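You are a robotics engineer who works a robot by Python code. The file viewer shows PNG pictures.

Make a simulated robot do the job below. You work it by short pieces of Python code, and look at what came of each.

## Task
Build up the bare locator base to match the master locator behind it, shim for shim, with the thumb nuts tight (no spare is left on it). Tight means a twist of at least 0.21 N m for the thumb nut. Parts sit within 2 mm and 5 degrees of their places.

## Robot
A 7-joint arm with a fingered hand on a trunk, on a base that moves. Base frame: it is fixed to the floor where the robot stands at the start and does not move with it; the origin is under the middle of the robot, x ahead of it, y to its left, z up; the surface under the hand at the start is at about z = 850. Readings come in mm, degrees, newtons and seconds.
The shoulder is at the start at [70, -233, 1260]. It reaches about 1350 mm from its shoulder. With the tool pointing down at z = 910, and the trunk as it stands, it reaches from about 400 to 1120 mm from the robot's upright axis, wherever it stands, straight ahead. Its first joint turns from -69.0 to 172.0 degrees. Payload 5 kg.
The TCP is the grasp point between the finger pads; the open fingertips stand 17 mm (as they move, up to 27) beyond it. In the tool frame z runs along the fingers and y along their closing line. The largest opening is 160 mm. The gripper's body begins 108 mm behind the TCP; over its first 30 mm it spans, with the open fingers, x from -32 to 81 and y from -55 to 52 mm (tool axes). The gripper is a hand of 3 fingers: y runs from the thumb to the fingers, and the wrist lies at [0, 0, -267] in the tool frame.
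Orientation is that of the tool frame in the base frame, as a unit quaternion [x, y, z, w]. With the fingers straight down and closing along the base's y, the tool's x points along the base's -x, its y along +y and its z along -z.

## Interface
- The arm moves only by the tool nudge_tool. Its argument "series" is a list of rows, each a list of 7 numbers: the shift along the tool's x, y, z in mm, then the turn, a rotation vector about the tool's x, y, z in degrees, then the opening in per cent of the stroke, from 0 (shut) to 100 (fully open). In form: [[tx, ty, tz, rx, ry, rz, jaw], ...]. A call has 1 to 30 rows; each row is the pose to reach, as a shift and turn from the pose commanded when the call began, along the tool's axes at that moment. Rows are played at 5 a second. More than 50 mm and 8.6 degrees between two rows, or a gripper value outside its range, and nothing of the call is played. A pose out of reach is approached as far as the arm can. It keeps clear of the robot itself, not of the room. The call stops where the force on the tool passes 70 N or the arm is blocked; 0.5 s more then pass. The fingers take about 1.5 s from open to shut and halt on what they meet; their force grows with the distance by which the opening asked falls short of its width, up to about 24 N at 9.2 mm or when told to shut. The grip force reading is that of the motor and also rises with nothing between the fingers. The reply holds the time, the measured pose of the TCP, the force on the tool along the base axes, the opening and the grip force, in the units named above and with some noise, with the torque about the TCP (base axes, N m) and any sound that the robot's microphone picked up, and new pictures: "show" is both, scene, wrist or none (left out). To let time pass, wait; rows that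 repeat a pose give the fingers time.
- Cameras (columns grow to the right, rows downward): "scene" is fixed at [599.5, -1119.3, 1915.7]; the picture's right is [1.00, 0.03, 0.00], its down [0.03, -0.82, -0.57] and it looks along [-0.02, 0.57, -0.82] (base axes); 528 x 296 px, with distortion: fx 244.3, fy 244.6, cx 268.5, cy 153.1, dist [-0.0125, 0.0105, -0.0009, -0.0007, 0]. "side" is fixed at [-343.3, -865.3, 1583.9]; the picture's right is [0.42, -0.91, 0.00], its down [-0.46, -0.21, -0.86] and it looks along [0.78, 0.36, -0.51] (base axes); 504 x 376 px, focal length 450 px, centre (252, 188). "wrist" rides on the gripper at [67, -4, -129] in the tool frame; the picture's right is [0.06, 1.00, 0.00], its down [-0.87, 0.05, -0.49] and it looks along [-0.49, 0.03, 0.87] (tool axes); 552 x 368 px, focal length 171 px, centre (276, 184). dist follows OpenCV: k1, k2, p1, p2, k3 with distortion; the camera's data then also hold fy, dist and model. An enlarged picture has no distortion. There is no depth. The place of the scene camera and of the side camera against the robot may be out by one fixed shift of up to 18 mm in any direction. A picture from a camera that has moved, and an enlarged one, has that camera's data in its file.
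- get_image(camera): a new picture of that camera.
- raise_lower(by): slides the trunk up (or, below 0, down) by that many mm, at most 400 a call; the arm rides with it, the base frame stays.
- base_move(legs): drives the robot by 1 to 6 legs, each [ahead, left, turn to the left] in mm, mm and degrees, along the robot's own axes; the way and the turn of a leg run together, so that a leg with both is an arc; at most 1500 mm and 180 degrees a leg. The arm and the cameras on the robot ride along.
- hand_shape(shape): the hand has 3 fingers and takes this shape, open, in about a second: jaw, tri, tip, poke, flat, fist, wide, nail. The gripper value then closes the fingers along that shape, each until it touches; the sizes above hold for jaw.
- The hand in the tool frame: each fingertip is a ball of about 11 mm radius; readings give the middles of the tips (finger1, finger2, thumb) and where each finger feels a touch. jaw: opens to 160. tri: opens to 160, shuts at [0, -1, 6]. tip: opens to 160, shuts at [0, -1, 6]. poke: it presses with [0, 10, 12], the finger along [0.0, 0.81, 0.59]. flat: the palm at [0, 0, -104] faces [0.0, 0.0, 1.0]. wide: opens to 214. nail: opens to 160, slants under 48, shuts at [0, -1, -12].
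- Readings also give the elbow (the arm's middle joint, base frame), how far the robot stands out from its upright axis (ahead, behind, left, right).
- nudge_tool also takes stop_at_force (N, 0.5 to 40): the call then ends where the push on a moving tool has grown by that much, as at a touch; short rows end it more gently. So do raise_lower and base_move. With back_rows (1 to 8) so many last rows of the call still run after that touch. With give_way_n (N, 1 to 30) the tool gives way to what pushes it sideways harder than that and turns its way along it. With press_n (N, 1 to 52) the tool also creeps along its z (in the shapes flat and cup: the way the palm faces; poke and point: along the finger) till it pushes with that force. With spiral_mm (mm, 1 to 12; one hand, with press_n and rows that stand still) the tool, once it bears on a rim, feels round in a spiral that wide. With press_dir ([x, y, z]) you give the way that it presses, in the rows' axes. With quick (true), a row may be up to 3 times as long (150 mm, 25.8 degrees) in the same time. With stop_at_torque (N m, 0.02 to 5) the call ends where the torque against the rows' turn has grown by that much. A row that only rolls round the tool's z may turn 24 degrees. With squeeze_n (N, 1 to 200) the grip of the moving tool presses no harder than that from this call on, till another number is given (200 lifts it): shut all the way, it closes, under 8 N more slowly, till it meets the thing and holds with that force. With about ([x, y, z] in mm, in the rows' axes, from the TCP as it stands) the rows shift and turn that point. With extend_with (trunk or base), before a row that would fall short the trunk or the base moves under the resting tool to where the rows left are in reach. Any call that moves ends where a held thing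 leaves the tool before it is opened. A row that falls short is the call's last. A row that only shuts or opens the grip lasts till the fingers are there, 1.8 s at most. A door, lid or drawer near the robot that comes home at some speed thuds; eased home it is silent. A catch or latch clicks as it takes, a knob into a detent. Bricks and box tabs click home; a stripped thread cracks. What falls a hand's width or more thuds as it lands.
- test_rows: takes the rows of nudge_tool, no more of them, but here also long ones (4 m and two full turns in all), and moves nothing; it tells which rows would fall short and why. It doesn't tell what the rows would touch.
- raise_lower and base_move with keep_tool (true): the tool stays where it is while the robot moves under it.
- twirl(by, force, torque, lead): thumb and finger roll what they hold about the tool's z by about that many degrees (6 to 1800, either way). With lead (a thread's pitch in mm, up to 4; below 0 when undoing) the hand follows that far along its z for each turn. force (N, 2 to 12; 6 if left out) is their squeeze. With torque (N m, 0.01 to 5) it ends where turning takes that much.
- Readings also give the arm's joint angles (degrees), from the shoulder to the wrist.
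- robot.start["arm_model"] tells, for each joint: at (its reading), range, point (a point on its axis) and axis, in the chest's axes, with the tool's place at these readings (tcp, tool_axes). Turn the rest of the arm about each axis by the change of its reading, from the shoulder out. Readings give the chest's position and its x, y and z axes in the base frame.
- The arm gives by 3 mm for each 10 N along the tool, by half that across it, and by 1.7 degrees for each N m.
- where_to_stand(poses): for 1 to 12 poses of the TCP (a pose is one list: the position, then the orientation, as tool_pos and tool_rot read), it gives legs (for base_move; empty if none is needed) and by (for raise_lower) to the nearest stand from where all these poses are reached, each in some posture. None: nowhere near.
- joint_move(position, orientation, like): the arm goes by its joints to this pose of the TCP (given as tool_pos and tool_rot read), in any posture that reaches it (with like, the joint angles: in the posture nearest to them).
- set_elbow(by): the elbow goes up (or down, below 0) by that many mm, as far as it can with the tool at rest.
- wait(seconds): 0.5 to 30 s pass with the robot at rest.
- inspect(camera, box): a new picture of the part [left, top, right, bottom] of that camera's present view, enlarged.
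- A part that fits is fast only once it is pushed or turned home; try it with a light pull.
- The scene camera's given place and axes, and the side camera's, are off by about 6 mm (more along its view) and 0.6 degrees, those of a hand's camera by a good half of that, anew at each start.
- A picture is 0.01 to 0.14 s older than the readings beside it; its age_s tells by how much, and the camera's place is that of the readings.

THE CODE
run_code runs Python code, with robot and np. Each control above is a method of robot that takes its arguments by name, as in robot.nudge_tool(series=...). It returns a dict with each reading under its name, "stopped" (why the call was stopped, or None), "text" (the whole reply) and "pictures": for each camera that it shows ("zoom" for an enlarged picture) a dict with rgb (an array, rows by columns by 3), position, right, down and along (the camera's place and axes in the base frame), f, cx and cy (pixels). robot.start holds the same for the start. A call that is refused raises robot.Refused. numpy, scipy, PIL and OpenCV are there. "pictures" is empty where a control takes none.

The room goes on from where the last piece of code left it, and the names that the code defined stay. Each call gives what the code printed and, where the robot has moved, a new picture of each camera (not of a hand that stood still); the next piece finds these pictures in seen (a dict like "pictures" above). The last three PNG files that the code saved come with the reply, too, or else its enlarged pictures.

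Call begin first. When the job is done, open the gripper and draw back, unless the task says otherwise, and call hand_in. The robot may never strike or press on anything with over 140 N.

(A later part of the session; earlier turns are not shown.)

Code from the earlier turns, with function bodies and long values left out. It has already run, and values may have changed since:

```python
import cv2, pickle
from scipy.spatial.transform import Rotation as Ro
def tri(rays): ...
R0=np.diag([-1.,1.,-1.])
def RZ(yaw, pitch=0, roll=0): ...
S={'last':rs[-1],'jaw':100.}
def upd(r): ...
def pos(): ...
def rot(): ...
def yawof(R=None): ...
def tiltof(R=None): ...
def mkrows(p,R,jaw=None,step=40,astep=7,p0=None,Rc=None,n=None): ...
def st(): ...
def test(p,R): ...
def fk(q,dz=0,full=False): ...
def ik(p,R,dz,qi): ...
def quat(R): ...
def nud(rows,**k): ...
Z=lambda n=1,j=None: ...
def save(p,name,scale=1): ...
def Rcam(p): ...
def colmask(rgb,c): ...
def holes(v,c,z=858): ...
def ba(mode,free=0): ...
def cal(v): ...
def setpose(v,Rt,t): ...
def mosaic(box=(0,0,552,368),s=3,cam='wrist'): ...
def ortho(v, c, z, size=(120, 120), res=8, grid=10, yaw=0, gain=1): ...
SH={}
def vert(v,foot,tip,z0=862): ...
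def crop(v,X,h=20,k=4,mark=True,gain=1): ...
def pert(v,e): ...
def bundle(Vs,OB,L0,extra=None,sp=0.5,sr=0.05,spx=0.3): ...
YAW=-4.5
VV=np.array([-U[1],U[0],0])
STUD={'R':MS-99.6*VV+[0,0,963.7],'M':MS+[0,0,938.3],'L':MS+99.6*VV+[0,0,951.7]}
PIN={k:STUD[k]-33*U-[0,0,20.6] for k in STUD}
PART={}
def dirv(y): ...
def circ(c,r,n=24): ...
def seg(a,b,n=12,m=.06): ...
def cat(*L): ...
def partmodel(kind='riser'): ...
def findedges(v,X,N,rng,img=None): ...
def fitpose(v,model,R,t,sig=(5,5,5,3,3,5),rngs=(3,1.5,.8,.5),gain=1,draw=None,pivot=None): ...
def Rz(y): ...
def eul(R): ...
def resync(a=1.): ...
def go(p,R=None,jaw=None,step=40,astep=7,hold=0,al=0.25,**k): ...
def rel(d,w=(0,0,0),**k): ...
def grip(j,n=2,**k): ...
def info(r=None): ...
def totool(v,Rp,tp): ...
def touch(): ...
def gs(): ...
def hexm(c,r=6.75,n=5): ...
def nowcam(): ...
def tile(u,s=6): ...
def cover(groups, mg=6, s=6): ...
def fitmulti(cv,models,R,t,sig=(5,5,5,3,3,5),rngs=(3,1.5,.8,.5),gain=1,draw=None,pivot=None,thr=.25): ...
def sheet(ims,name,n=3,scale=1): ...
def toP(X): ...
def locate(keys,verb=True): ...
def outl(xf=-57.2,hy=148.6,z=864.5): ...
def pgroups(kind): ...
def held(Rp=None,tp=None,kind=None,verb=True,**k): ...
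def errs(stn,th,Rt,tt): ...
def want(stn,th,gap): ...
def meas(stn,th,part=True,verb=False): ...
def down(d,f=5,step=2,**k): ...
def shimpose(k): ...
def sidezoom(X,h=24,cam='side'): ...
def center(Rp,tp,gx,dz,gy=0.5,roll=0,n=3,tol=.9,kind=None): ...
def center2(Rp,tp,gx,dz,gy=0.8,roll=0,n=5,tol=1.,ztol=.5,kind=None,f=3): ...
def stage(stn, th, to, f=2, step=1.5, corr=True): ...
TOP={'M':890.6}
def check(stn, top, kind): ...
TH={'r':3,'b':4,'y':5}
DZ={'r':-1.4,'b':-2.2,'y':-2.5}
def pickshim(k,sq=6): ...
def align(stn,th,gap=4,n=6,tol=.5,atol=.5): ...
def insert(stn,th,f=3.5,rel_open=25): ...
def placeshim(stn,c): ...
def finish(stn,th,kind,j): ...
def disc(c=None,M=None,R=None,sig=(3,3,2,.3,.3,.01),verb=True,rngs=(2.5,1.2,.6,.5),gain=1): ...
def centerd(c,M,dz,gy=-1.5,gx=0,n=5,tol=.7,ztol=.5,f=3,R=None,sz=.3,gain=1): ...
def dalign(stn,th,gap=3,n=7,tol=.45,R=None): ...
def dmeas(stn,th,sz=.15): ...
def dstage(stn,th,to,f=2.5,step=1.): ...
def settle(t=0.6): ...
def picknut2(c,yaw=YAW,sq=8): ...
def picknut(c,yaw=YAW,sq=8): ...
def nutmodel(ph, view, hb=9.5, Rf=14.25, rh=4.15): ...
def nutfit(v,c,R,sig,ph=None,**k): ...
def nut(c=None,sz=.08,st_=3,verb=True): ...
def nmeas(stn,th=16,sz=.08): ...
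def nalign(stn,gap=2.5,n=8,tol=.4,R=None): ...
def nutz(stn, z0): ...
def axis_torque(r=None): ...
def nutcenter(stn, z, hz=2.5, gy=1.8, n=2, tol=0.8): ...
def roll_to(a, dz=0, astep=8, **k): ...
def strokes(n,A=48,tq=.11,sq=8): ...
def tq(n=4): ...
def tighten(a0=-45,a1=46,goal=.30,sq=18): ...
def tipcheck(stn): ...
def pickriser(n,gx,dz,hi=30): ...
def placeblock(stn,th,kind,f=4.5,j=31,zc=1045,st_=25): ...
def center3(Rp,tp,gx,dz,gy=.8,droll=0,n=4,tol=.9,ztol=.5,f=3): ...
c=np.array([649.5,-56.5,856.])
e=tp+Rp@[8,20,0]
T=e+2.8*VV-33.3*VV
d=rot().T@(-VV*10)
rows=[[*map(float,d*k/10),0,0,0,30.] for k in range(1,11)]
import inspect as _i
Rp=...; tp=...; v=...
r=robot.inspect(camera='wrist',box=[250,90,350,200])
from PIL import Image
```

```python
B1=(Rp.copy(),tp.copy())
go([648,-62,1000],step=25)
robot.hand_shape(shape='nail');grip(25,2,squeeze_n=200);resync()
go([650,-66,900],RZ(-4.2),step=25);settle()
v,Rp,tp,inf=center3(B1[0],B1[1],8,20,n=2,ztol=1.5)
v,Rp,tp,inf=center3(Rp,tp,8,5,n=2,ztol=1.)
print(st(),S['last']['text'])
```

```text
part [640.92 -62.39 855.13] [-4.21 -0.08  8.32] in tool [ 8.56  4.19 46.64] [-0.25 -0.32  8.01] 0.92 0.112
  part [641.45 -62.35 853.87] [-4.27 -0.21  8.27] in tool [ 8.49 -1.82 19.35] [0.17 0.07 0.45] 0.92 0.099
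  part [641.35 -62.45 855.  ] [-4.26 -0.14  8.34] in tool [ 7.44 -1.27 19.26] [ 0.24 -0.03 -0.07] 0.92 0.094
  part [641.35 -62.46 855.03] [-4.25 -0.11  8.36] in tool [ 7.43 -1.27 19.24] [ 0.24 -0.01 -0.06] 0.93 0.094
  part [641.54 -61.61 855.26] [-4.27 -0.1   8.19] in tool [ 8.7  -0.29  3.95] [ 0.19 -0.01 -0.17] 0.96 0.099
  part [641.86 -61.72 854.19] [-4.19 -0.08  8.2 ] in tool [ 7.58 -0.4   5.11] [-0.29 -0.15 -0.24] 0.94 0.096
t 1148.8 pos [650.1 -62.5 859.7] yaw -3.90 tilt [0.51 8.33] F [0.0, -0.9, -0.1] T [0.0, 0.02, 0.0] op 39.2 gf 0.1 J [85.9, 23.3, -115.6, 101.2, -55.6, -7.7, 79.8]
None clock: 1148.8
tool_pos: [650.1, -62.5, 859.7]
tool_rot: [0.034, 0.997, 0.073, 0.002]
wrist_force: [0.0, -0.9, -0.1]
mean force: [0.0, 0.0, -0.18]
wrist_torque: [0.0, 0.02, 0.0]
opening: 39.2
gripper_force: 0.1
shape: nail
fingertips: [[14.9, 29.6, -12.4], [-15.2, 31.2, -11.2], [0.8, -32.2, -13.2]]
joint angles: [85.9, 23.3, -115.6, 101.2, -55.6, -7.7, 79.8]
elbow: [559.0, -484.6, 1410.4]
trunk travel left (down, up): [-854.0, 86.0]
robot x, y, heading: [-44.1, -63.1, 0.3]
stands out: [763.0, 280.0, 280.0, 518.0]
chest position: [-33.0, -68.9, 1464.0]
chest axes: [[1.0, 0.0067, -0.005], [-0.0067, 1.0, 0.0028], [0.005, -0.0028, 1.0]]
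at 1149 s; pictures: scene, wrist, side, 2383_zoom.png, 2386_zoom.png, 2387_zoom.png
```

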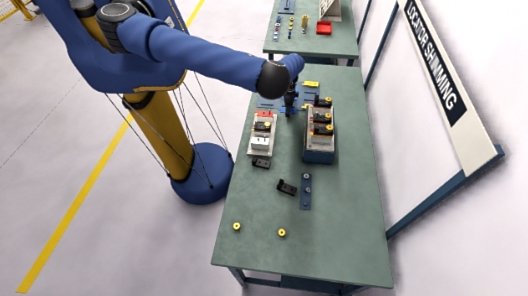

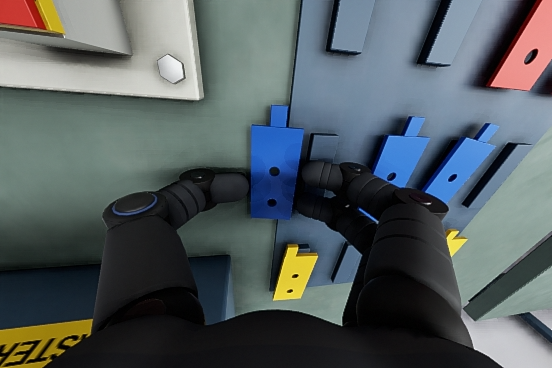

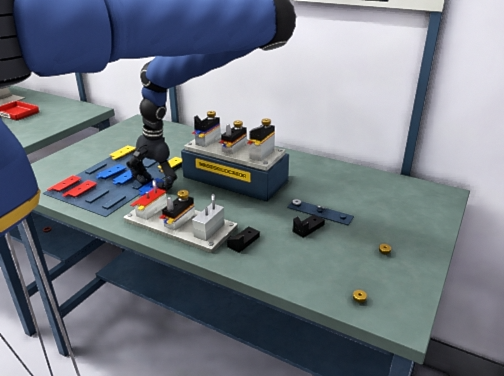

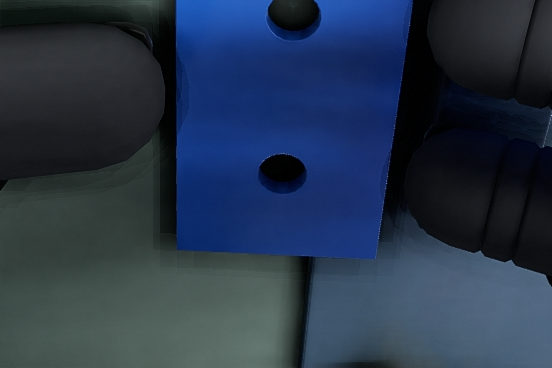

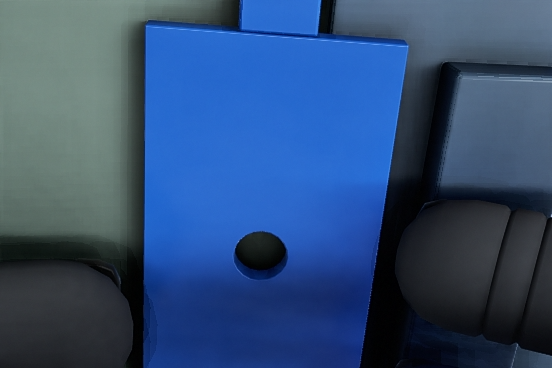

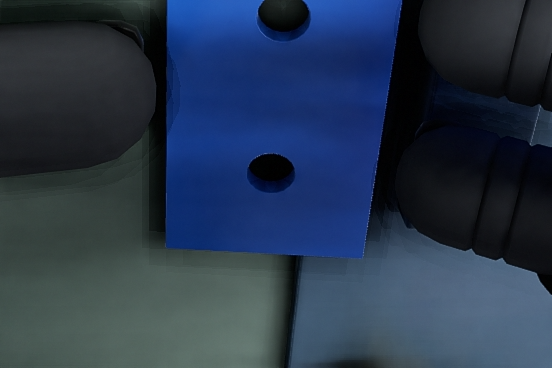

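```python
Xa=cat(*pgroups('shim'))[0];print(Xa.min(0),Xa.max(0))
v,Rp,tp,inf=center3(Rp,tp,8,-2.2,n=2,ztol=.5,f=2)
print(st(),S['last']['text'][:600])
```

```text
[-35.31 -20.     0.  ] [53. 20.  0.]
  part [641.88 -61.72 854.2 ] [-4.18 -0.05  8.22] in tool [ 7.56 -0.4   5.1 ] [-0.28 -0.12 -0.22] 0.97 0.101
  STOPPED: stopped in row 4: the force on the tool changed by as much as was asked; the commanded pose now lies on the row's line, as far along as the tool got
  grip 25 39.5 0.0 [[14.9, 29.6, -12.4], [-15.0, 30.2, -12.0], [0.8, -32.2, -13.2]] [[9.3, 26.3, -0.9], [-21.2, 25.5, -1.3], None] [-0.17, -0.72, 1.79]
  part [641.6  -62.47 854.52] [-4.23 -0.03  8.23] in tool [ 7.69 -1.1   2.2 ] [-0.25 -0.1  -0.25] 0.97 0.104
t 1150.7 pos [649.4 -61.6 857.2] yaw -3.90 tilt [0.52 8.44] F [0.3, -1.0, 1.6] T [0.03, 0.0, 0.0] op 39.5 gf 0.0 J [86.1, 23.0, -116.2, 101.1, -54.9, -7.6, 80.0]
None clock: 1150.7
tool_pos: [649.4, -61.6, 857.2]
tool_rot: [0.034, 0.997, 0.074, 0.002]
wrist_force: [0.3, -1.0, 1.6]
mean force: [-0.17, -0.72, 1.79]
wrist_torque: [0.03, 0.0, 0.0]
opening: 39.5
gripper_force: 0.0
shape: nail
fingertips: [[14.9, 29.6, -12.4], [-15.0, 30.2, -12.0], [0.8, -32.2, -13.2]]
touch: [[9.3, 26.3, -0.9], [-21.2, 25.5, -1.3], -]
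joint angles: [86.1, 23.0, -116.2, 101.1, -54.9, -7.6, 80.0]
elbow: [561.0, -482.2, 1412.9]
trunk travel left (down, up): [-854.0, 86.0]
robot x, y, heading: [-44.1, -63.1, 0.3]
stands out: [763.0, 280.0, 280.0, 515.0]
chest position: [-33.2, -69.1
at 1151 s; pictures: scene, wrist, side, 2390_zoom.png, 2393_zoom.png, 2394_zoom.png
```

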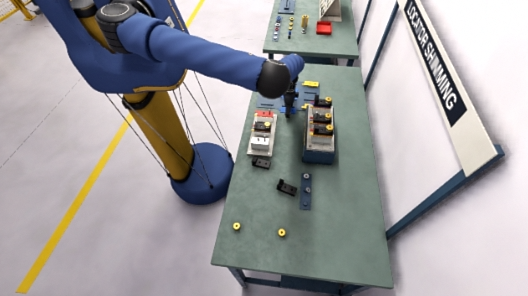

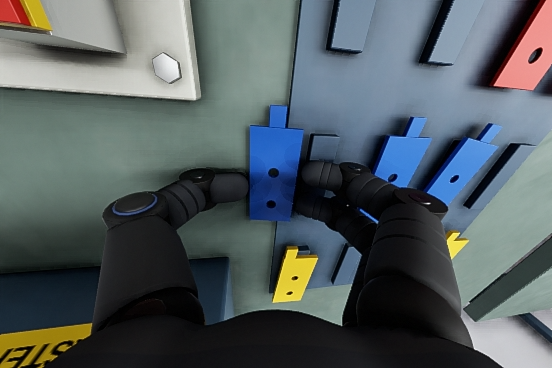

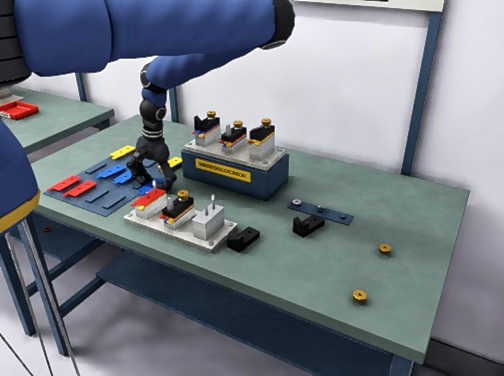

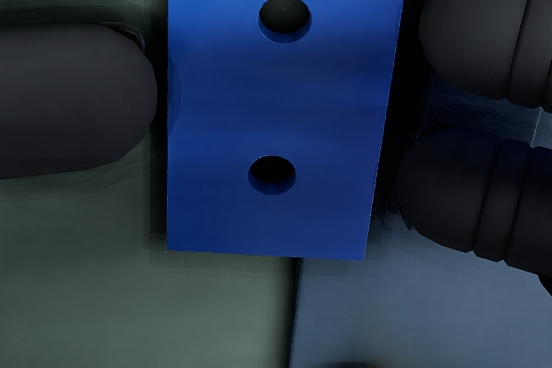

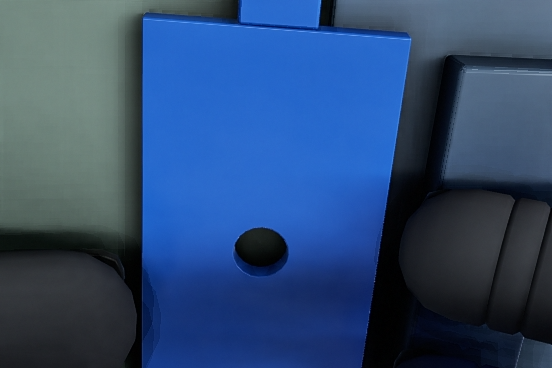

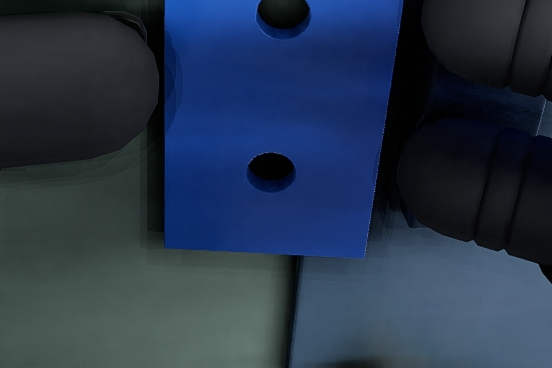

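```python
rel([0,0,20],step=5);rel([0,0,40],step=15)
p=pos();go([p[0],p[1],960],RZ(YAW),step=20);settle()
v,Rp,tp,inf=held(B1[0],B1[1],'shim');print('b1',tp)
ok=pickshim('b2');print(ok,st())
```

```text
part [640.91 -62.7  856.05] [-4.11 -0.03  8.18] in tool [  9.61  -1.66 104.08] [0.54 0.12 8.42] 0.89 0.112
b1 [640.91 -62.7  856.05]
  part [650.88  45.65 863.9 ] [-4.43 -0.02 -0.1 ] in tool [ 7.27  0.87 13.06] [ 0.24 -0.17  0.25] 0.94 0.094
  part [650.24  44.62 863.03] [-4.43 -0.07 -0.  ] in tool [ 7.95 -1.94  5.8 ] [-0.25 -0.33 -0.26] 0.95 0.097
  part [650.24  44.62 863.03] [-4.42 -0.05 -0.11] in tool [ 7.95 -1.93  5.8 ] [-0.24 -0.32 -0.37] 0.93 0.093
  part [650.78  46.25 863.65] [-4.45 -0.04 -0.05] in tool [ 8.58 -0.54 -2.21] [0.25 0.13 0.09] 0.94 0.098
before closing [ 8.58 -0.54 -2.21]
  grip 0 32.1 6.3 [[15.1, 26.5, -11.9], [-15.1, 26.0, -12.1], [0.1, -29.6, -13.2]] [[16.5, 18.7, -3.5], [-15.4, 18.7, -1.6], [1.1, -20.7, -1.8]] [0.03, 0.17, 0.57]
  part [650.82  46.5  863.83] [-4.56 -0.02 -1.21] in tool [ 8.45 -0.36 -2.19] [ 0.14  0.14 -1.09] 0.92 0.113
  grip 0 31.9 6.6 [[15.1, 26.5, -11.9], [-15.1, 26.0, -12.1], [0.4, -29.5, -12.5]] [[15.4, 19.6, -2.7], [-16.6, 20.2, -2.1], [1.2, -19.9, -2.1]] [-0.21, 0.09, -0.36]
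  part [650.7   45.13 869.2 ] [-4.44  1.92 -0.37] in tool [ 7.97 -0.23 -0.94] [ 0.3   2.12 -0.2 ] 0.98 0.057
held ok True
t 1165.8 pos [657.7  45.3 868.4] yaw -4.70 tilt [ 0.11 -0.12] F [0.2, 0.0, -0.2] T [0.0, -0.02, -0.02] op 31.9 gf 6.6 J [89.7, 7.0, -116.2, 92.5, -64.1, -2.0, 90.4]
True None
at 1166 s; pictures: scene, wrist, side, 2422_zoom.png, 2425_zoom.png, 2426_zoom.png
```

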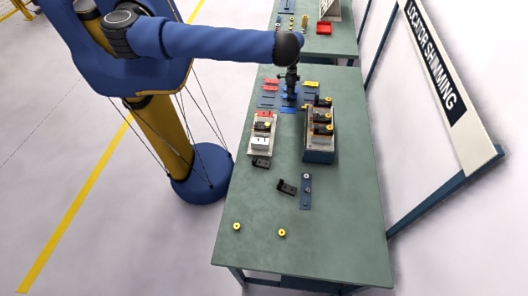

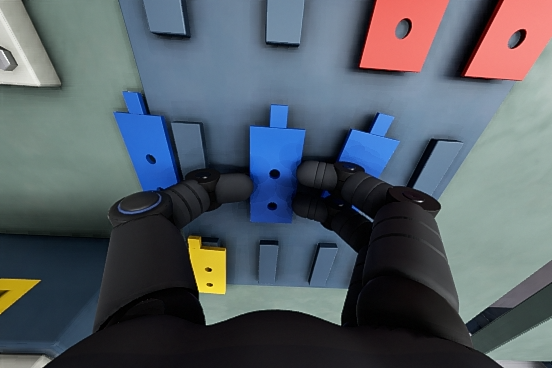

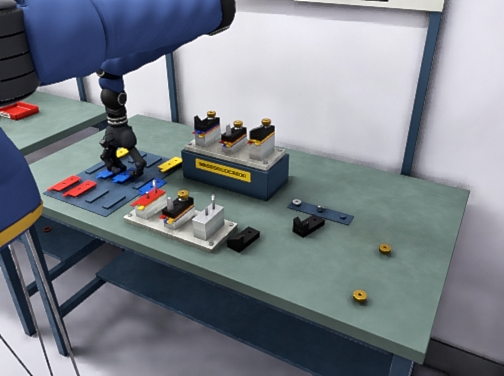

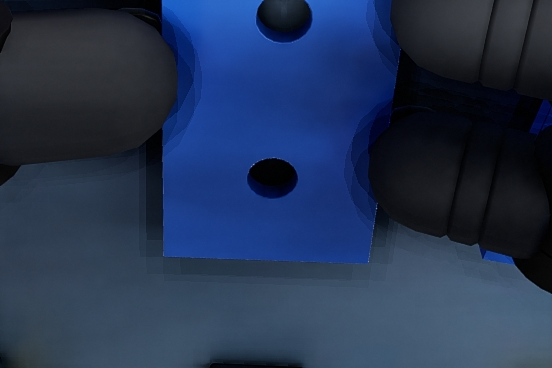

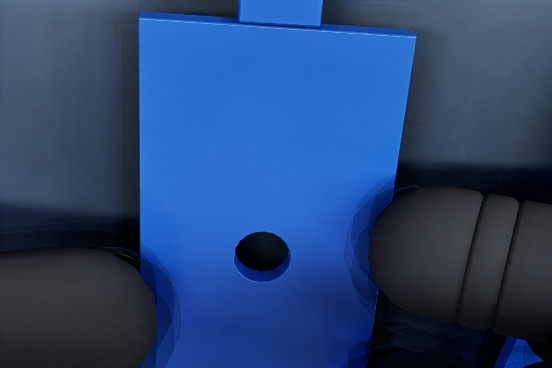

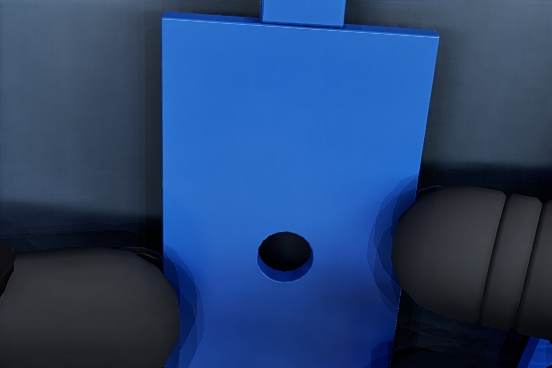

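```python
ok=placeshim('L','b');print(ok,TOP,st())
```

```text
grip 0 30.5 5.8 [[14.6, 26.2, -11.5], [-14.5, 26.8, -11.6], [-0.3, -29.2, -12.3]] [[17.2, 18.9, -0.6], [-15.3, 19.3, -1.7], [-0.7, -21.2, -2.6]] [0.2, -0.2, -0.9]
  part [ 508.05 -152.97 1011.41] [-4.62 -0.42 -1.83] in tool [ 8.25 -0.29 -1.15] [ 0.09 -0.53 -1.78] 0.85 0.073
  stud err [ 0.93 -0.16 11.95] pin err [ 0.93 -0.08 32.63] ang [-0.13  0.14  0.51] | loc [ 0.45 -1.45  0.09] 90 F [-0.06, -0.33, -0.19]
  stud err [-0.07 -0.43  3.76] pin err [-0.07 -0.65 24.49] ang [0.38 0.22 0.08] | loc [-0.05 -1.84  0.05] 90 F [-0.05, 0.22, -0.51]
  stud err [-0.18  0.43 -5.42] pin err [-0.18  0.23 15.3 ] ang [ 0.34  0.2  -2.05] | loc [-0.07 -0.7   0.27] 86 F [0.13, 0.08, -0.47]
  stud err [ -0.15  -0.17 -15.76] pin err [-0.12 -0.33  3.59] ang [ 0.28 -2.16 -0.66] | loc [-0.74 -0.03  0.08] 90 F [0.37, 0.23, -0.54]
  stud err [  0.14  -0.46 -29.1 ] pin err [  0.18  -0.58 -10.2 ] ang [ 0.21 -2.96 -0.9 ] | loc [-0.58 -0.95  1.9 ] 86 F [0.02, 0.54, -0.28]
  STOPPED: stopped in row 3: the force on the tool changed by as much as was asked; the commanded pose now lies on the row's line, as far along as the tool got
  stud err [  0.01  -0.37 -30.87] pin err [  0.02  -0.56 -11.21] ang [ 0.33 -1.63 -1.43] | loc [ 0.22 -0.43  0.66] 85 F [0.26, 0.46, -0.17]
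   stop with [ 0.26  0.46 -0.17]
  stud err [  0.14  -0.51 -35.27] pin err [  0.15  -0.72 -15.54] ang [ 0.36 -1.51 -1.46] | loc [ 0.93 -0.83  0.08] 70 F [-0.14, 0.59, -0.17]
  STOPPED: stopped in row 6: the force on the tool changed by as much as was asked; the commanded pose now lies on the row's line, as far along as the tool got
  stud err [ -0.05   0.17 -38.61] pin err [ -0.05  -0.1  -17.83] ang [ 0.47  0.32 -0.5 ] | loc [-0.99 -1.47  1.98] 66 F [0.02, 0.0, -0.06]
bottom 913.0872549780318 expected 912.6324926922514
  grip 0 30.0 6.3 [[15.2, 24.6, -10.3], [-15.1, 25.2, -11.0], [0.0, -29.3, -13.0]] [[14.4, 19.7, -1.0], [-16.7, 19.4, -1.7], [1.3, -21.3, -1.8]] [0.02, 0.0, -0.06]
  grip 25 39.5 0.1 [[14.7, 31.9, -10.9], [-15.3, 30.8, -11.8], [-0.4, -31.9, -13.0]] None [-0.13, -0.08, 0.08]
  seated: off [-0.31 -0.17 -0.42] top z 916.22 ang [ 0.17  0.12 -0.17] 0.8
rise 3.584280414231557
t 1190.5 pos [ 515.  -156.4  976.6] yaw -4.59 tilt [0.35 0.1 ] F [-0.6, 0.4, 0.1] T [0.02, 0.0, -0.03] op 40.1 gf 0.1 J [98.0, 30.7, -113.6, 127.7, -70.5, -6.8, 99.6]
True {'M': 919.5, 'L': np.float64(916.4246328993672), 'R': np.float64(920.4990424394716)} None
at 1190 s; pictures: scene, wrist, side, 2500_zoom.png, 2501_zoom.png, 2502_zoom.png
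```

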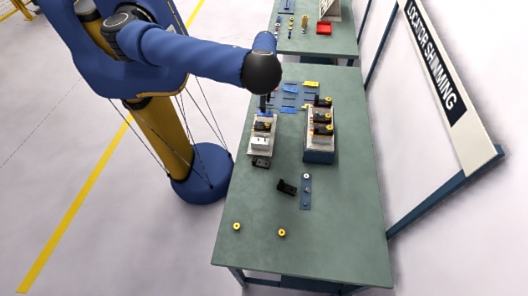

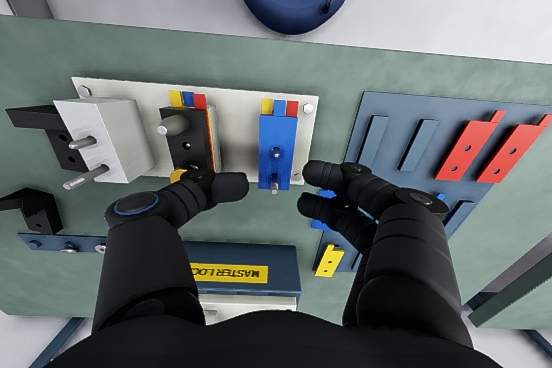

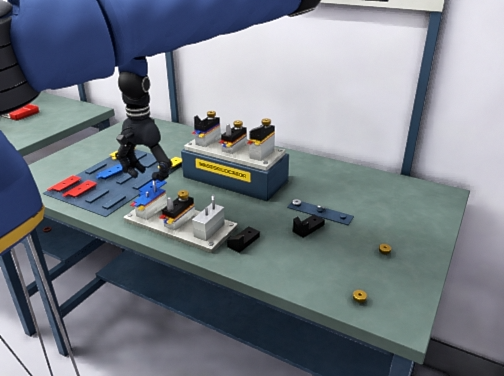

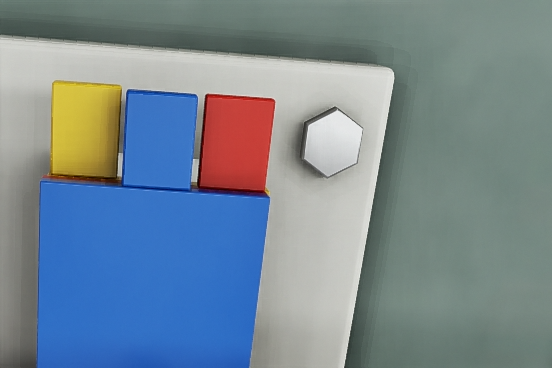

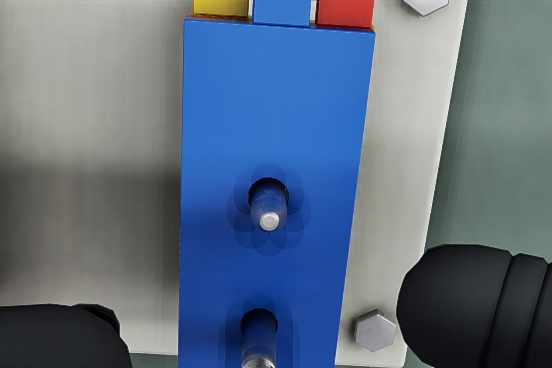

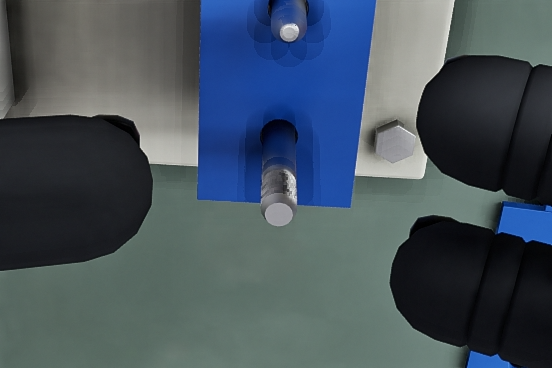

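```python
ok=pickshim('r3');print(ok,st())
if ok:
    ok=placeshim('R','r');print(ok,TOP,st())
```

```text
part [526.54 125.1  862.87] [-4.5  -0.02 -0.07] in tool [ 7.74  0.74 16.74] [0.16 0.11 0.06] 0.98 0.101
  part [527.03 125.52 861.89] [-4.44  1.89 -0.26] in tool [ 7.96 -0.95  5.2 ] [-0.3   1.92 -0.14] 0.98 0.057
  part [526.6  125.53 862.76] [-4.46 -0.01 -0.09] in tool [ 8.4  -0.97  4.32] [-0.33  0.02  0.03] 0.98 0.102
  part [527.05 125.06 863.12] [-4.45 -0.02  0.01] in tool [ 8.44 -0.15 -1.76] [-0.02 -0.13 -0.32] 0.98 0.103
before closing [ 8.44 -0.15 -1.76]
  grip 0 30.6 6.0 [[15.0, 26.7, -10.7], [-15.0, 25.3, -12.3], [-0.8, -29.5, -12.4]] [[15.7, 18.0, -1.6], [-15.4, 19.1, -2.3], [-0.3, -21.3, -1.7]] [0.16, 0.36, 0.84]
  part [526.5  126.68 862.35] [-4.38 -0.01  0.1 ] in tool [ 8.41 -0.43 -0.94] [ 0.13 -0.13 -0.14] 0.93 0.111
  grip 0 30.5 5.6 [[15.0, 26.7, -10.7], [-15.0, 25.3, -12.3], [-0.8, -29.5, -12.4]] [[15.0, 19.1, -2.2], [-15.7, 18.1, -2.5], [0.3, -20.9, -1.0]] [-0.06, -0.04, -0.24]
  part [526.75 125.03 867.84] [-4.38 -0.06  0.7 ] in tool [ 8.33 -0.65 -0.66] [ 0.08 -0.16  0.37] 0.9 0.103
held ok True
t 1202.5 pos [535.1 125.3 867.4] yaw -4.47 tilt [-0.1   0.35] F [-0.3, -0.2, -0.2] T [0.01, -0.03, 0.01] op 30.5 gf 5.6 J [90.8, -0.7, -115.8, 101.8, -64.3, -4.6, 106.2]
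True None
  grip 0 30.3 5.6 [[15.0, 26.7, -10.7], [-14.8, 25.5, -11.1], [-0.2, -28.0, -12.6]] [[15.3, 19.9, -1.6], [-15.1, 20.3, -1.6], [0.1, -20.6, -2.4]] [1.4, -1.0, -0.9]
  part [ 493.08 -353.28 1009.56] [-4.26 -0.28 -1.09] in tool [ 8.13 -0.11 -0.78] [ 0.12 -0.2  -1.25] 0.85 0.062
  stud err [ 0.86 -0.41 11.32] pin err [ 0.86 -0.52 32.  ] ang [ 0.18  0.13 -0.28] | loc [0.57 0.39 0.98] 77 F [0.3, -0.26, -0.69]
  stud err [1.21 0.6  4.5 ] pin err [ 1.21  0.69 24.95] ang [-0.15 -0.26  0.24] | loc [0.24 0.27 0.09] 77 F [0.2, 0.2, -0.24]
  stud err [-0.01 -0.23  1.84] pin err [-0.01 -0.14 22.33] ang [-0.16 -0.19  0.3 ] | loc [-0.23  0.24 -0.96] 73 F [0.22, 0.0, -0.2]
  stud err [-0.31  0.73 -1.81] pin err [-0.19  1.02 16.09] ang [-0.5  -4.7  -1.95] | loc [-0.83 -0.44  0.46] 79 F [-0.13, -0.02, -0.16]
  stud err [  0.34   0.25 -16.54] pin err [ 0.67  0.93 -0.54] ang [-1.19 -8.02 -1.88] | loc [ 0.35 -0.76  1.42] 77 F [0.91, 0.05, 0.09]
  stud err [  0.37  -0.68 -29.05] pin err [  0.78   0.4  -13.56] ang [-1.9  -8.91 -1.49] | loc [ 0.24 -0.81 -0.32] 69 F [0.01, 0.84, -0.03]
  stud err [  1.12  -0.95 -43.6 ] pin err [  1.14  -0.03 -23.38] ang [-1.6  -0.66 -1.04] | loc [ 0.53 -0.43 -0.82] 69 F [0.55, 1.36, 0.56]
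  stud err [  0.01  -0.5  -43.96] pin err [  0.03   0.47 -23.32] ang [-1.7   0.07 -0.5 ] | loc [ 0.8  -0.   -0.05] 64 F [0.63, -1.36, 0.64]
bottom 919.7377169467251 expected 920.4990424394716
  grip 0 28.5 5.7 [[14.5, 20.2, -13.9], [-14.4, 27.0, -10.4], [0.0, -28.0, -12.9]] [None, [-12.0, 20.1, -1.5], [-7.3, -19.6, -0.7]] [0.63, -1.36, 0.64]
  grip 25 39.4 0.0 [[14.4, 31.5, -12.3], [-15.2, 30.6, -11.4], [-0.3, -32.4, -13.3]] None [0.12, -0.67, 0.15]
  seated: off [-0.06  0.6  -0.56] top z 922.94 ang [-1.57  0.4  -0.13] 0.84
rise 2.4415729959067676
t 1227.8 pos [ 502.5 -353.3  989.5] yaw -4.70 tilt [0.01 0.23] F [0.2, 0.0, -0.3] T [-0.03, -0.01, -0.01] op 40.1 gf 0.0 J [104.0, 54.0, -120.8, 132.0, -70.0, -6.9, 79.7]
True {'M': 919.5, 'L': np.float64(916.4246328993672), 'R': np.float64(923.2198289374251)} None
at 1228 s; pictures: scene, wrist, side, 2590_zoom.png, 2591_zoom.png, 2592_zoom.png
```

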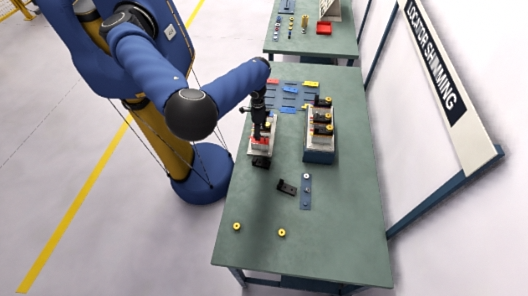

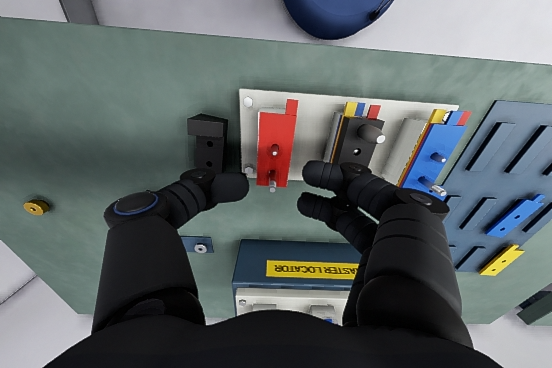

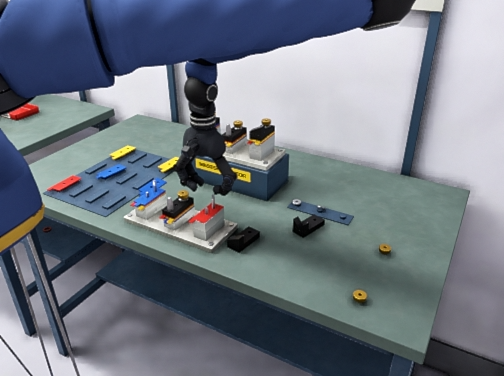

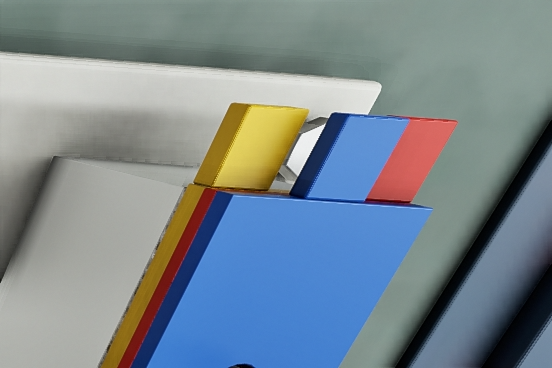

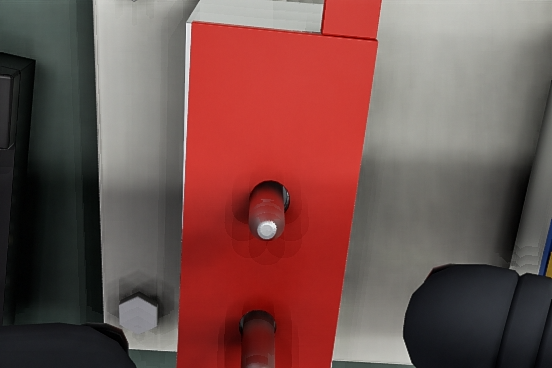

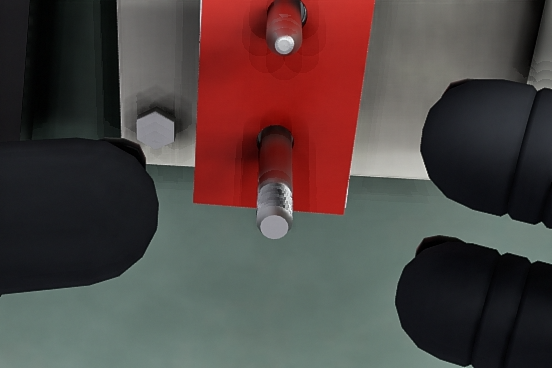

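```python
a,y=shimpose('y4');G=a+8*dirv(y);print(a,y)
q=Ro.from_matrix(RZ(y)).as_quat()
print(robot.where_to_stand(poses=[[float(G[0]),float(G[1]),858.,*map(float,q)],[float(G[0]),float(G[1]),940.,*map(float,q)]])['text'])
go([pos()[0],pos()[1],1010],step=25);go([600,100,1000],y)
go([G[0],G[1],940],y,step=30)
rows=mkrows(np.array([G[0],G[1],858]),RZ(y),step=40,astep=7,p0=S['cp'],Rc=S['cR'])
print(robot.test_rows(series=rows)['text']);st()
```

```text
[791.7  175.81 864.01] -6.76824961995863
legs: [[75.0, 75.0, 0.0]]
by: 0.0
every row is in reach
fingertips at the last pose, as now bent (base frame): [[789.0, 208.0, 871.0], [819.0, 204.0, 870.0], [796.0, 143.0, 872.0]]
t 1233.6 pos [799.  177.9 936.9] yaw -6.88 tilt [-0.23  0.01] F [-0.1, -0.1, 0.7] T [-0.01, 0.01, 0.01] op 40.1 gf 0.1 J [91.9, -9.6, -115.7, 59.6, -68.0, 14.5, 78.9]
at 1234 s; pictures: scene, wrist, side
```

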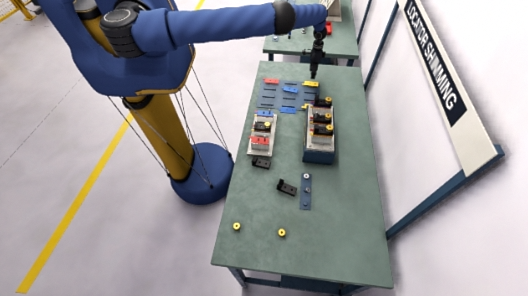

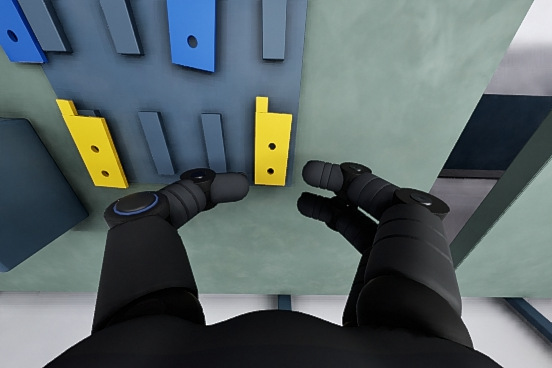

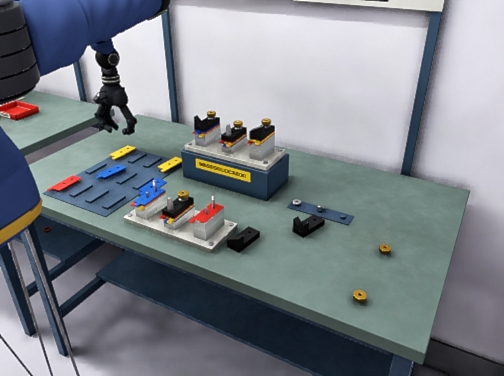

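```python
a[2]+=.9
go([G[0],G[1],880],y,step=20);settle()
v,Rp,tp,inf=center2(Rz(y),a,8,5,kind='shim',n=2,ztol=1.5,tol=1.2)
v,Rp,tp,inf=center2(Rp,tp,8,DZ['y'],ztol=.45)
print('before closing',S['ht'])
if abs(S['ht'][2]-DZ['y'])>1: raise Exception('height')
grip(0,3,squeeze_n=6);gs();v,Rp,tp,inf=held()
r=rel([0,0,6],step=2);settle(.5);gs();v,Rp,tp,inf=held()
ok=inf['inl']>.6 and abs(S['ht'][2]+1.6)<2 and np.abs(eul(Rp)[1:]).max()<5 and not r['stopped'];print(ok)
```

```text
part [790.69 174.51 864.92] [-6.76  0.03 -0.02] in tool [ 9.53 -1.14 13.97] [ 0.13 -0.04 -0.2 ] 1.0 0.107
  part [790.82 176.02 865.24] [-6.76  0.06 -0.04] in tool [ 7.33 -0.53  6.59] [-0.36 -0.    0.29] 1.0 0.109
  part [790.94 174.71 865.2 ] [-6.73  0.16 -0.02] in tool [ 7.97 -0.43  5.17] [0.13 0.42 0.2 ] 1.0 0.108
  part [790.94 174.72 865.2 ] [-6.73  0.16 -0.1 ] in tool [ 7.98 -0.42  5.17] [0.13 0.42 0.13] 1.0 0.107
  part [790.36 175.05 865.13] [-6.76  0.12 -0.1 ] in tool [ 8.43 -1.32 -1.74] [ 0.13  0.27 -0.36] 1.0 0.108
  part [791.16 174.96 865.3 ] [-6.81  0.05 -0.06] in tool [ 7.58 -0.97 -2.94] [ 0.12 -0.29 -0.31] 1.0 0.105
  part [790.8  174.36 864.58] [-6.74  0.12 -0.1 ] in tool [ 8.17 -0.48 -2.51] [-0.39  0.2   0.08] 1.0 0.108
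before closing [ 8.17 -0.48 -2.51]
  grip 0 31.4 6.2 [[14.8, 25.2, -12.3], [-15.7, 25.7, -12.2], [0.6, -28.8, -13.6]] [[13.1, 18.4, -2.8], [-17.4, 18.7, -2.4], [3.3, -20.7, -1.7]] [0.09, 0.01, 0.8]
  part [790.8  173.93 864.32] [-6.01  0.13 -0.29] in tool [ 7.93 -0.9  -1.79] [ 0.39  0.17 -0.17] 0.94 0.107
  grip 0 31.3 6.3 [[14.8, 25.2, -12.3], [-15.7, 25.7, -12.2], [0.6, -28.8, -13.6]] [[12.9, 18.8, -2.0], [-17.2, 18.9, -2.4], [3.2, -20.8, -1.8]] [-0.35, 0.03, -0.47]
  part [791.17 174.98 870.4 ] [-5.96 -0.17 -0.21] in tool [ 7.93 -0.96 -1.7 ] [ 0.37  0.06 -0.04] 0.94 0.106
True
at 1245 s; pictures: scene, wrist, side, 2628_zoom.png, 2631_zoom.png, 2632_zoom.png
```

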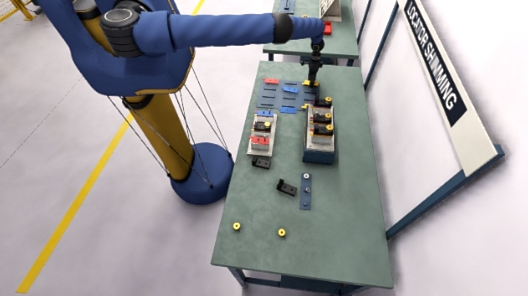

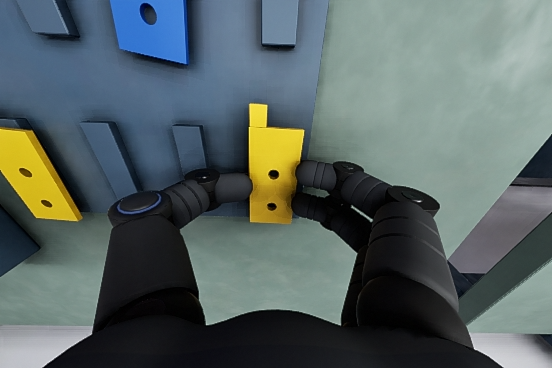

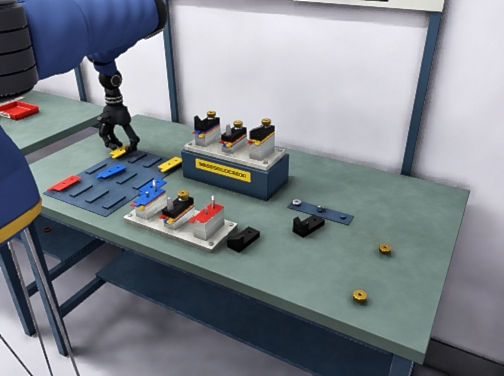

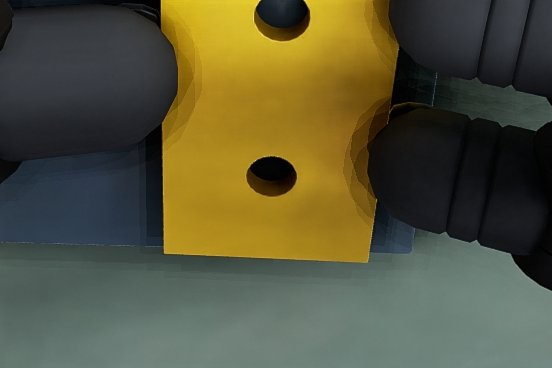

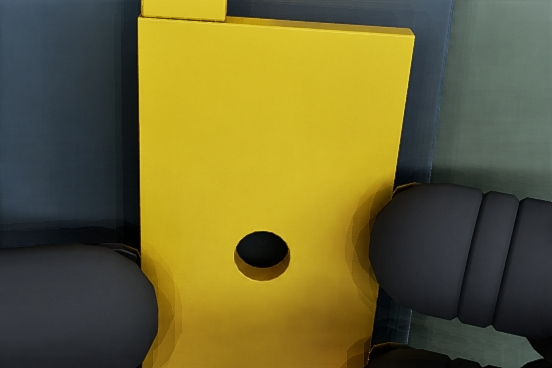

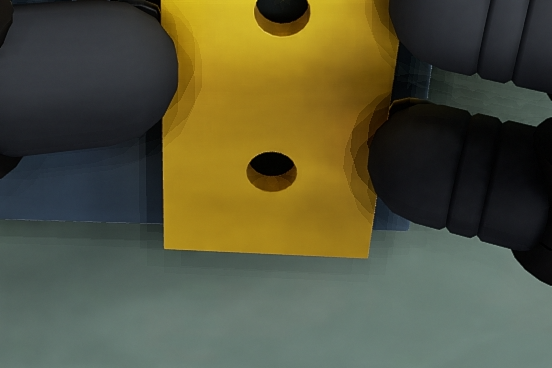

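```python
ok=placeshim('R','y');print(ok,TOP,st())
```

```text
grip 0 30.5 5.7 [[15.3, 25.7, -11.8], [-14.7, 26.3, -10.6], [0.6, -28.8, -13.6]] [[15.3, 19.1, -2.4], [-15.3, 19.7, -0.9], [0.0, -21.2, -2.8]] [0.0, -1.1, 0.1]
  part [ 494.99 -350.65 1012.81] [-4.4   0.96 -1.11] in tool [ 7.6  -0.57 -1.15] [ 0.11  0.9  -1.04] 0.91 0.063
  stud err [ 0.54  0.74 14.09] pin err [ 0.54  0.71 34.74] ang [0.05 0.1  0.12] | loc [-0.67  0.3   0.64] 68 F [-0.21, 0.32, -0.39]
  stud err [-0.95  0.4   1.42] pin err [-0.95  0.36 22.08] ang [0.08 0.1  0.  ] | loc [-0.29  0.28 -1.12] 65 F [-0.3, 0.57, -0.23]
  stud err [0.03 0.04 3.24] pin err [ 0.03 -0.   23.89] ang [0.06 0.08 0.02] | loc [ 1.07  1.04 -0.41] 60 F [0.12, -0.15, -0.2]
  stud err [ 0.74 -0.75 -3.69] pin err [ 0.75 -0.77 16.33] ang [ 0.03 -1.01  0.82] | loc [1.08 0.58 1.  ] 73 F [0.17, 0.94, 0.21]
  stud err [  0.25   0.14 -16.96] pin err [0.27 0.21 2.58] ang [-0.13 -1.84  0.94] | loc [ 0.13 -0.13  0.89] 76 F [-0.15, -0.2, -0.38]
  stud err [  0.28  -0.18 -30.39] pin err [  0.29  -0.15 -10.66] ang [-0.07 -1.51  0.48] | loc [ 0.39 -0.65  0.31] 67 F [0.02, 0.13, -0.25]
  stud err [ -0.06   0.4  -35.08] pin err [ -0.04   0.43 -15.65] ang [-0.05 -2.02  0.37] | loc [ 0.17 -0.63  1.49] 71 F [2.94, -0.42, -0.02]
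  STOPPED: stopped in row 7: the force on the tool changed by as much as was asked; the commanded pose now lies on the row's line, as far along as the tool got
  stud err [ -0.11  -0.64 -40.74] pin err [ -0.11  -0.69 -20.22] ang [ 0.07 -0.13 -0.25] | loc [ 0.45  0.41 -1.2 ] 77 F [0.51, 1.09, -0.88]
bottom 922.9579433483995 expected 923.2198289374251
  grip 0 30.8 5.5 [[14.6, 26.0, -12.3], [-15.1, 25.4, -11.0], [0.6, -28.8, -13.6]] [[15.5, 18.8, -1.8], [-15.1, 18.8, -1.3], [1.0, -21.0, -2.4]] [0.51, 1.09, -0.88]
  grip 25 37.7 0.1 [[15.2, 30.7, -10.6], [-15.0, 29.5, -10.9], [-0.6, -33.0, -12.8]] None [0.43, 0.3, 0.02]
  seated: off [-0.36 -0.58  0.16] top z 928.38 ang [ 0.07  0.04 -0.11] 0.88
rise 5.155887272208815
t 1274.0 pos [ 501.  -352.9  988.5] yaw -4.59 tilt [ 0.34 -0.01] F [0.7, 0.8, 0.0] T [0.0, 0.01, -0.02] op 37.7 gf 0.1 J [101.6, 54.0, -120.2, 131.4, -70.0, -8.8, 79.1]
True {'M': 919.5, 'L': np.float64(916.4246328993672), 'R': np.float64(928.2977725735295)} None
at 1274 s; pictures: scene, wrist, side, 2695_zoom.png, 2696_zoom.png, 2697_zoom.png
```

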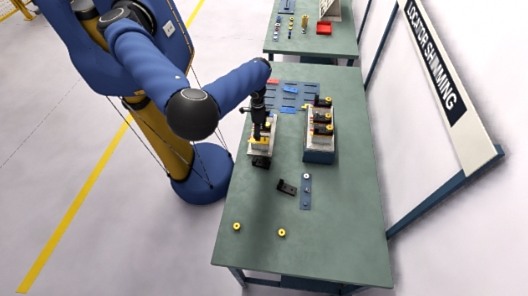

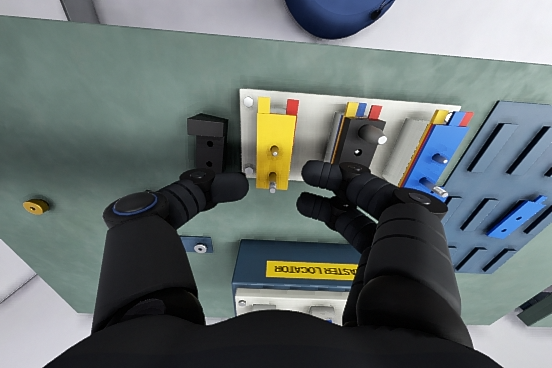

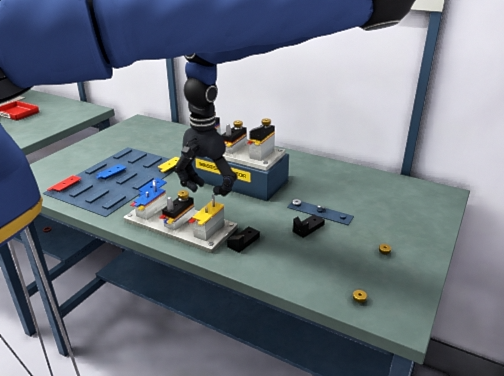

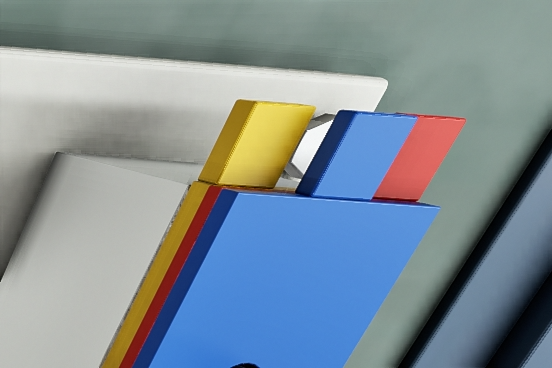

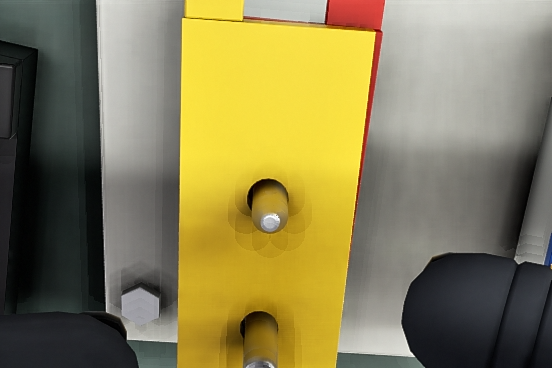

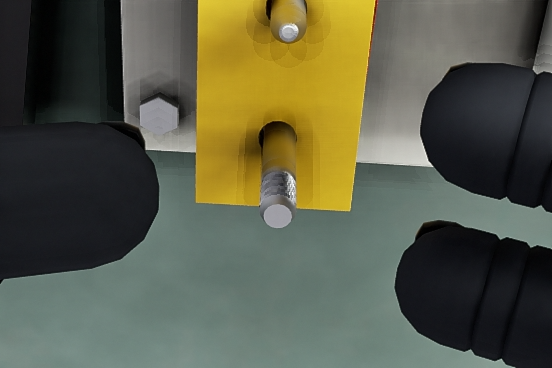

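```python
go([560,-450,1040],step=30)
go([620,-583,1040],-22.5,step=30)
robot.hand_shape(shape='jaw');grip(33,2,squeeze_n=200);resync()
a=robot.inspect(camera='side',box=[185,100,285,175])['pictures']['zoom']['rgb']
b=robot.inspect(camera='side',box=[125,170,235,252])['pictures']['zoom']['rgb']
Image.fromarray(cv2.resize(np.hstack([a,b]),None,fx=1.5,fy=1.5,interpolation=cv2.INTER_CUBIC)).save('cmp.png')
print(PART);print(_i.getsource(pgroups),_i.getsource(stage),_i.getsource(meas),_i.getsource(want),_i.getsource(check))
```

```text
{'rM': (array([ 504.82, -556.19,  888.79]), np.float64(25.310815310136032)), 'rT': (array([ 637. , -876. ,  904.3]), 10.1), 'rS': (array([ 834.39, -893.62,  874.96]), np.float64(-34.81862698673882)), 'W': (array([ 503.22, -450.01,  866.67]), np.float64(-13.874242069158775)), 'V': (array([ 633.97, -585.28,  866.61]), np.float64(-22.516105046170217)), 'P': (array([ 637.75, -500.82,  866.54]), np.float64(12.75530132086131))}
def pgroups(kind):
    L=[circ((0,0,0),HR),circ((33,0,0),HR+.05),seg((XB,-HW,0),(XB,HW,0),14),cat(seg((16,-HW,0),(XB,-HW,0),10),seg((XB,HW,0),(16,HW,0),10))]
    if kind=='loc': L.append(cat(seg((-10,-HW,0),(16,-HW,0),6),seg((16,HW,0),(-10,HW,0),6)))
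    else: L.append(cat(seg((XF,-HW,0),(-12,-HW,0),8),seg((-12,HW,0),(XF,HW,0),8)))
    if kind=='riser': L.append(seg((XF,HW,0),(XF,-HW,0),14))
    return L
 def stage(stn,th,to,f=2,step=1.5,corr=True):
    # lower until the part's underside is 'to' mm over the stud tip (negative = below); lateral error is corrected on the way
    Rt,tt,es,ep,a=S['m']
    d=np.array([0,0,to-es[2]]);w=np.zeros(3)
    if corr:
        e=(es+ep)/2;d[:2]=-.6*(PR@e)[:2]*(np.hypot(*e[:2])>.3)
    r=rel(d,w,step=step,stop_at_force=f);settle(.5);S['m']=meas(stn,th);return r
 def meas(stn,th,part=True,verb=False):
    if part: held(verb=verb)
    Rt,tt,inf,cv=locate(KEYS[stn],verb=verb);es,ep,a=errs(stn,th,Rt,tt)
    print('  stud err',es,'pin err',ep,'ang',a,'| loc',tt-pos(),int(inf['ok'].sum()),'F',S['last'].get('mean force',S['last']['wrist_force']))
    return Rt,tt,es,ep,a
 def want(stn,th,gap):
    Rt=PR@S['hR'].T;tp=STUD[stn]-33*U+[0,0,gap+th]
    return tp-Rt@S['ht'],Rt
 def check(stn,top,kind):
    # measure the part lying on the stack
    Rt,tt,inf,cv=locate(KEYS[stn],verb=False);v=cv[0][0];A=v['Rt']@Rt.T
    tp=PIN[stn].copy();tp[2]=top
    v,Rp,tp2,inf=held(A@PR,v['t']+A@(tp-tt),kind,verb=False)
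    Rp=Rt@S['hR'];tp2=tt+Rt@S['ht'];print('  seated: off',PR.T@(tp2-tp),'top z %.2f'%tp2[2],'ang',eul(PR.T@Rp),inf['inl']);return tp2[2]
at 1280 s; pictures: scene, wrist, side, cmp.png
```

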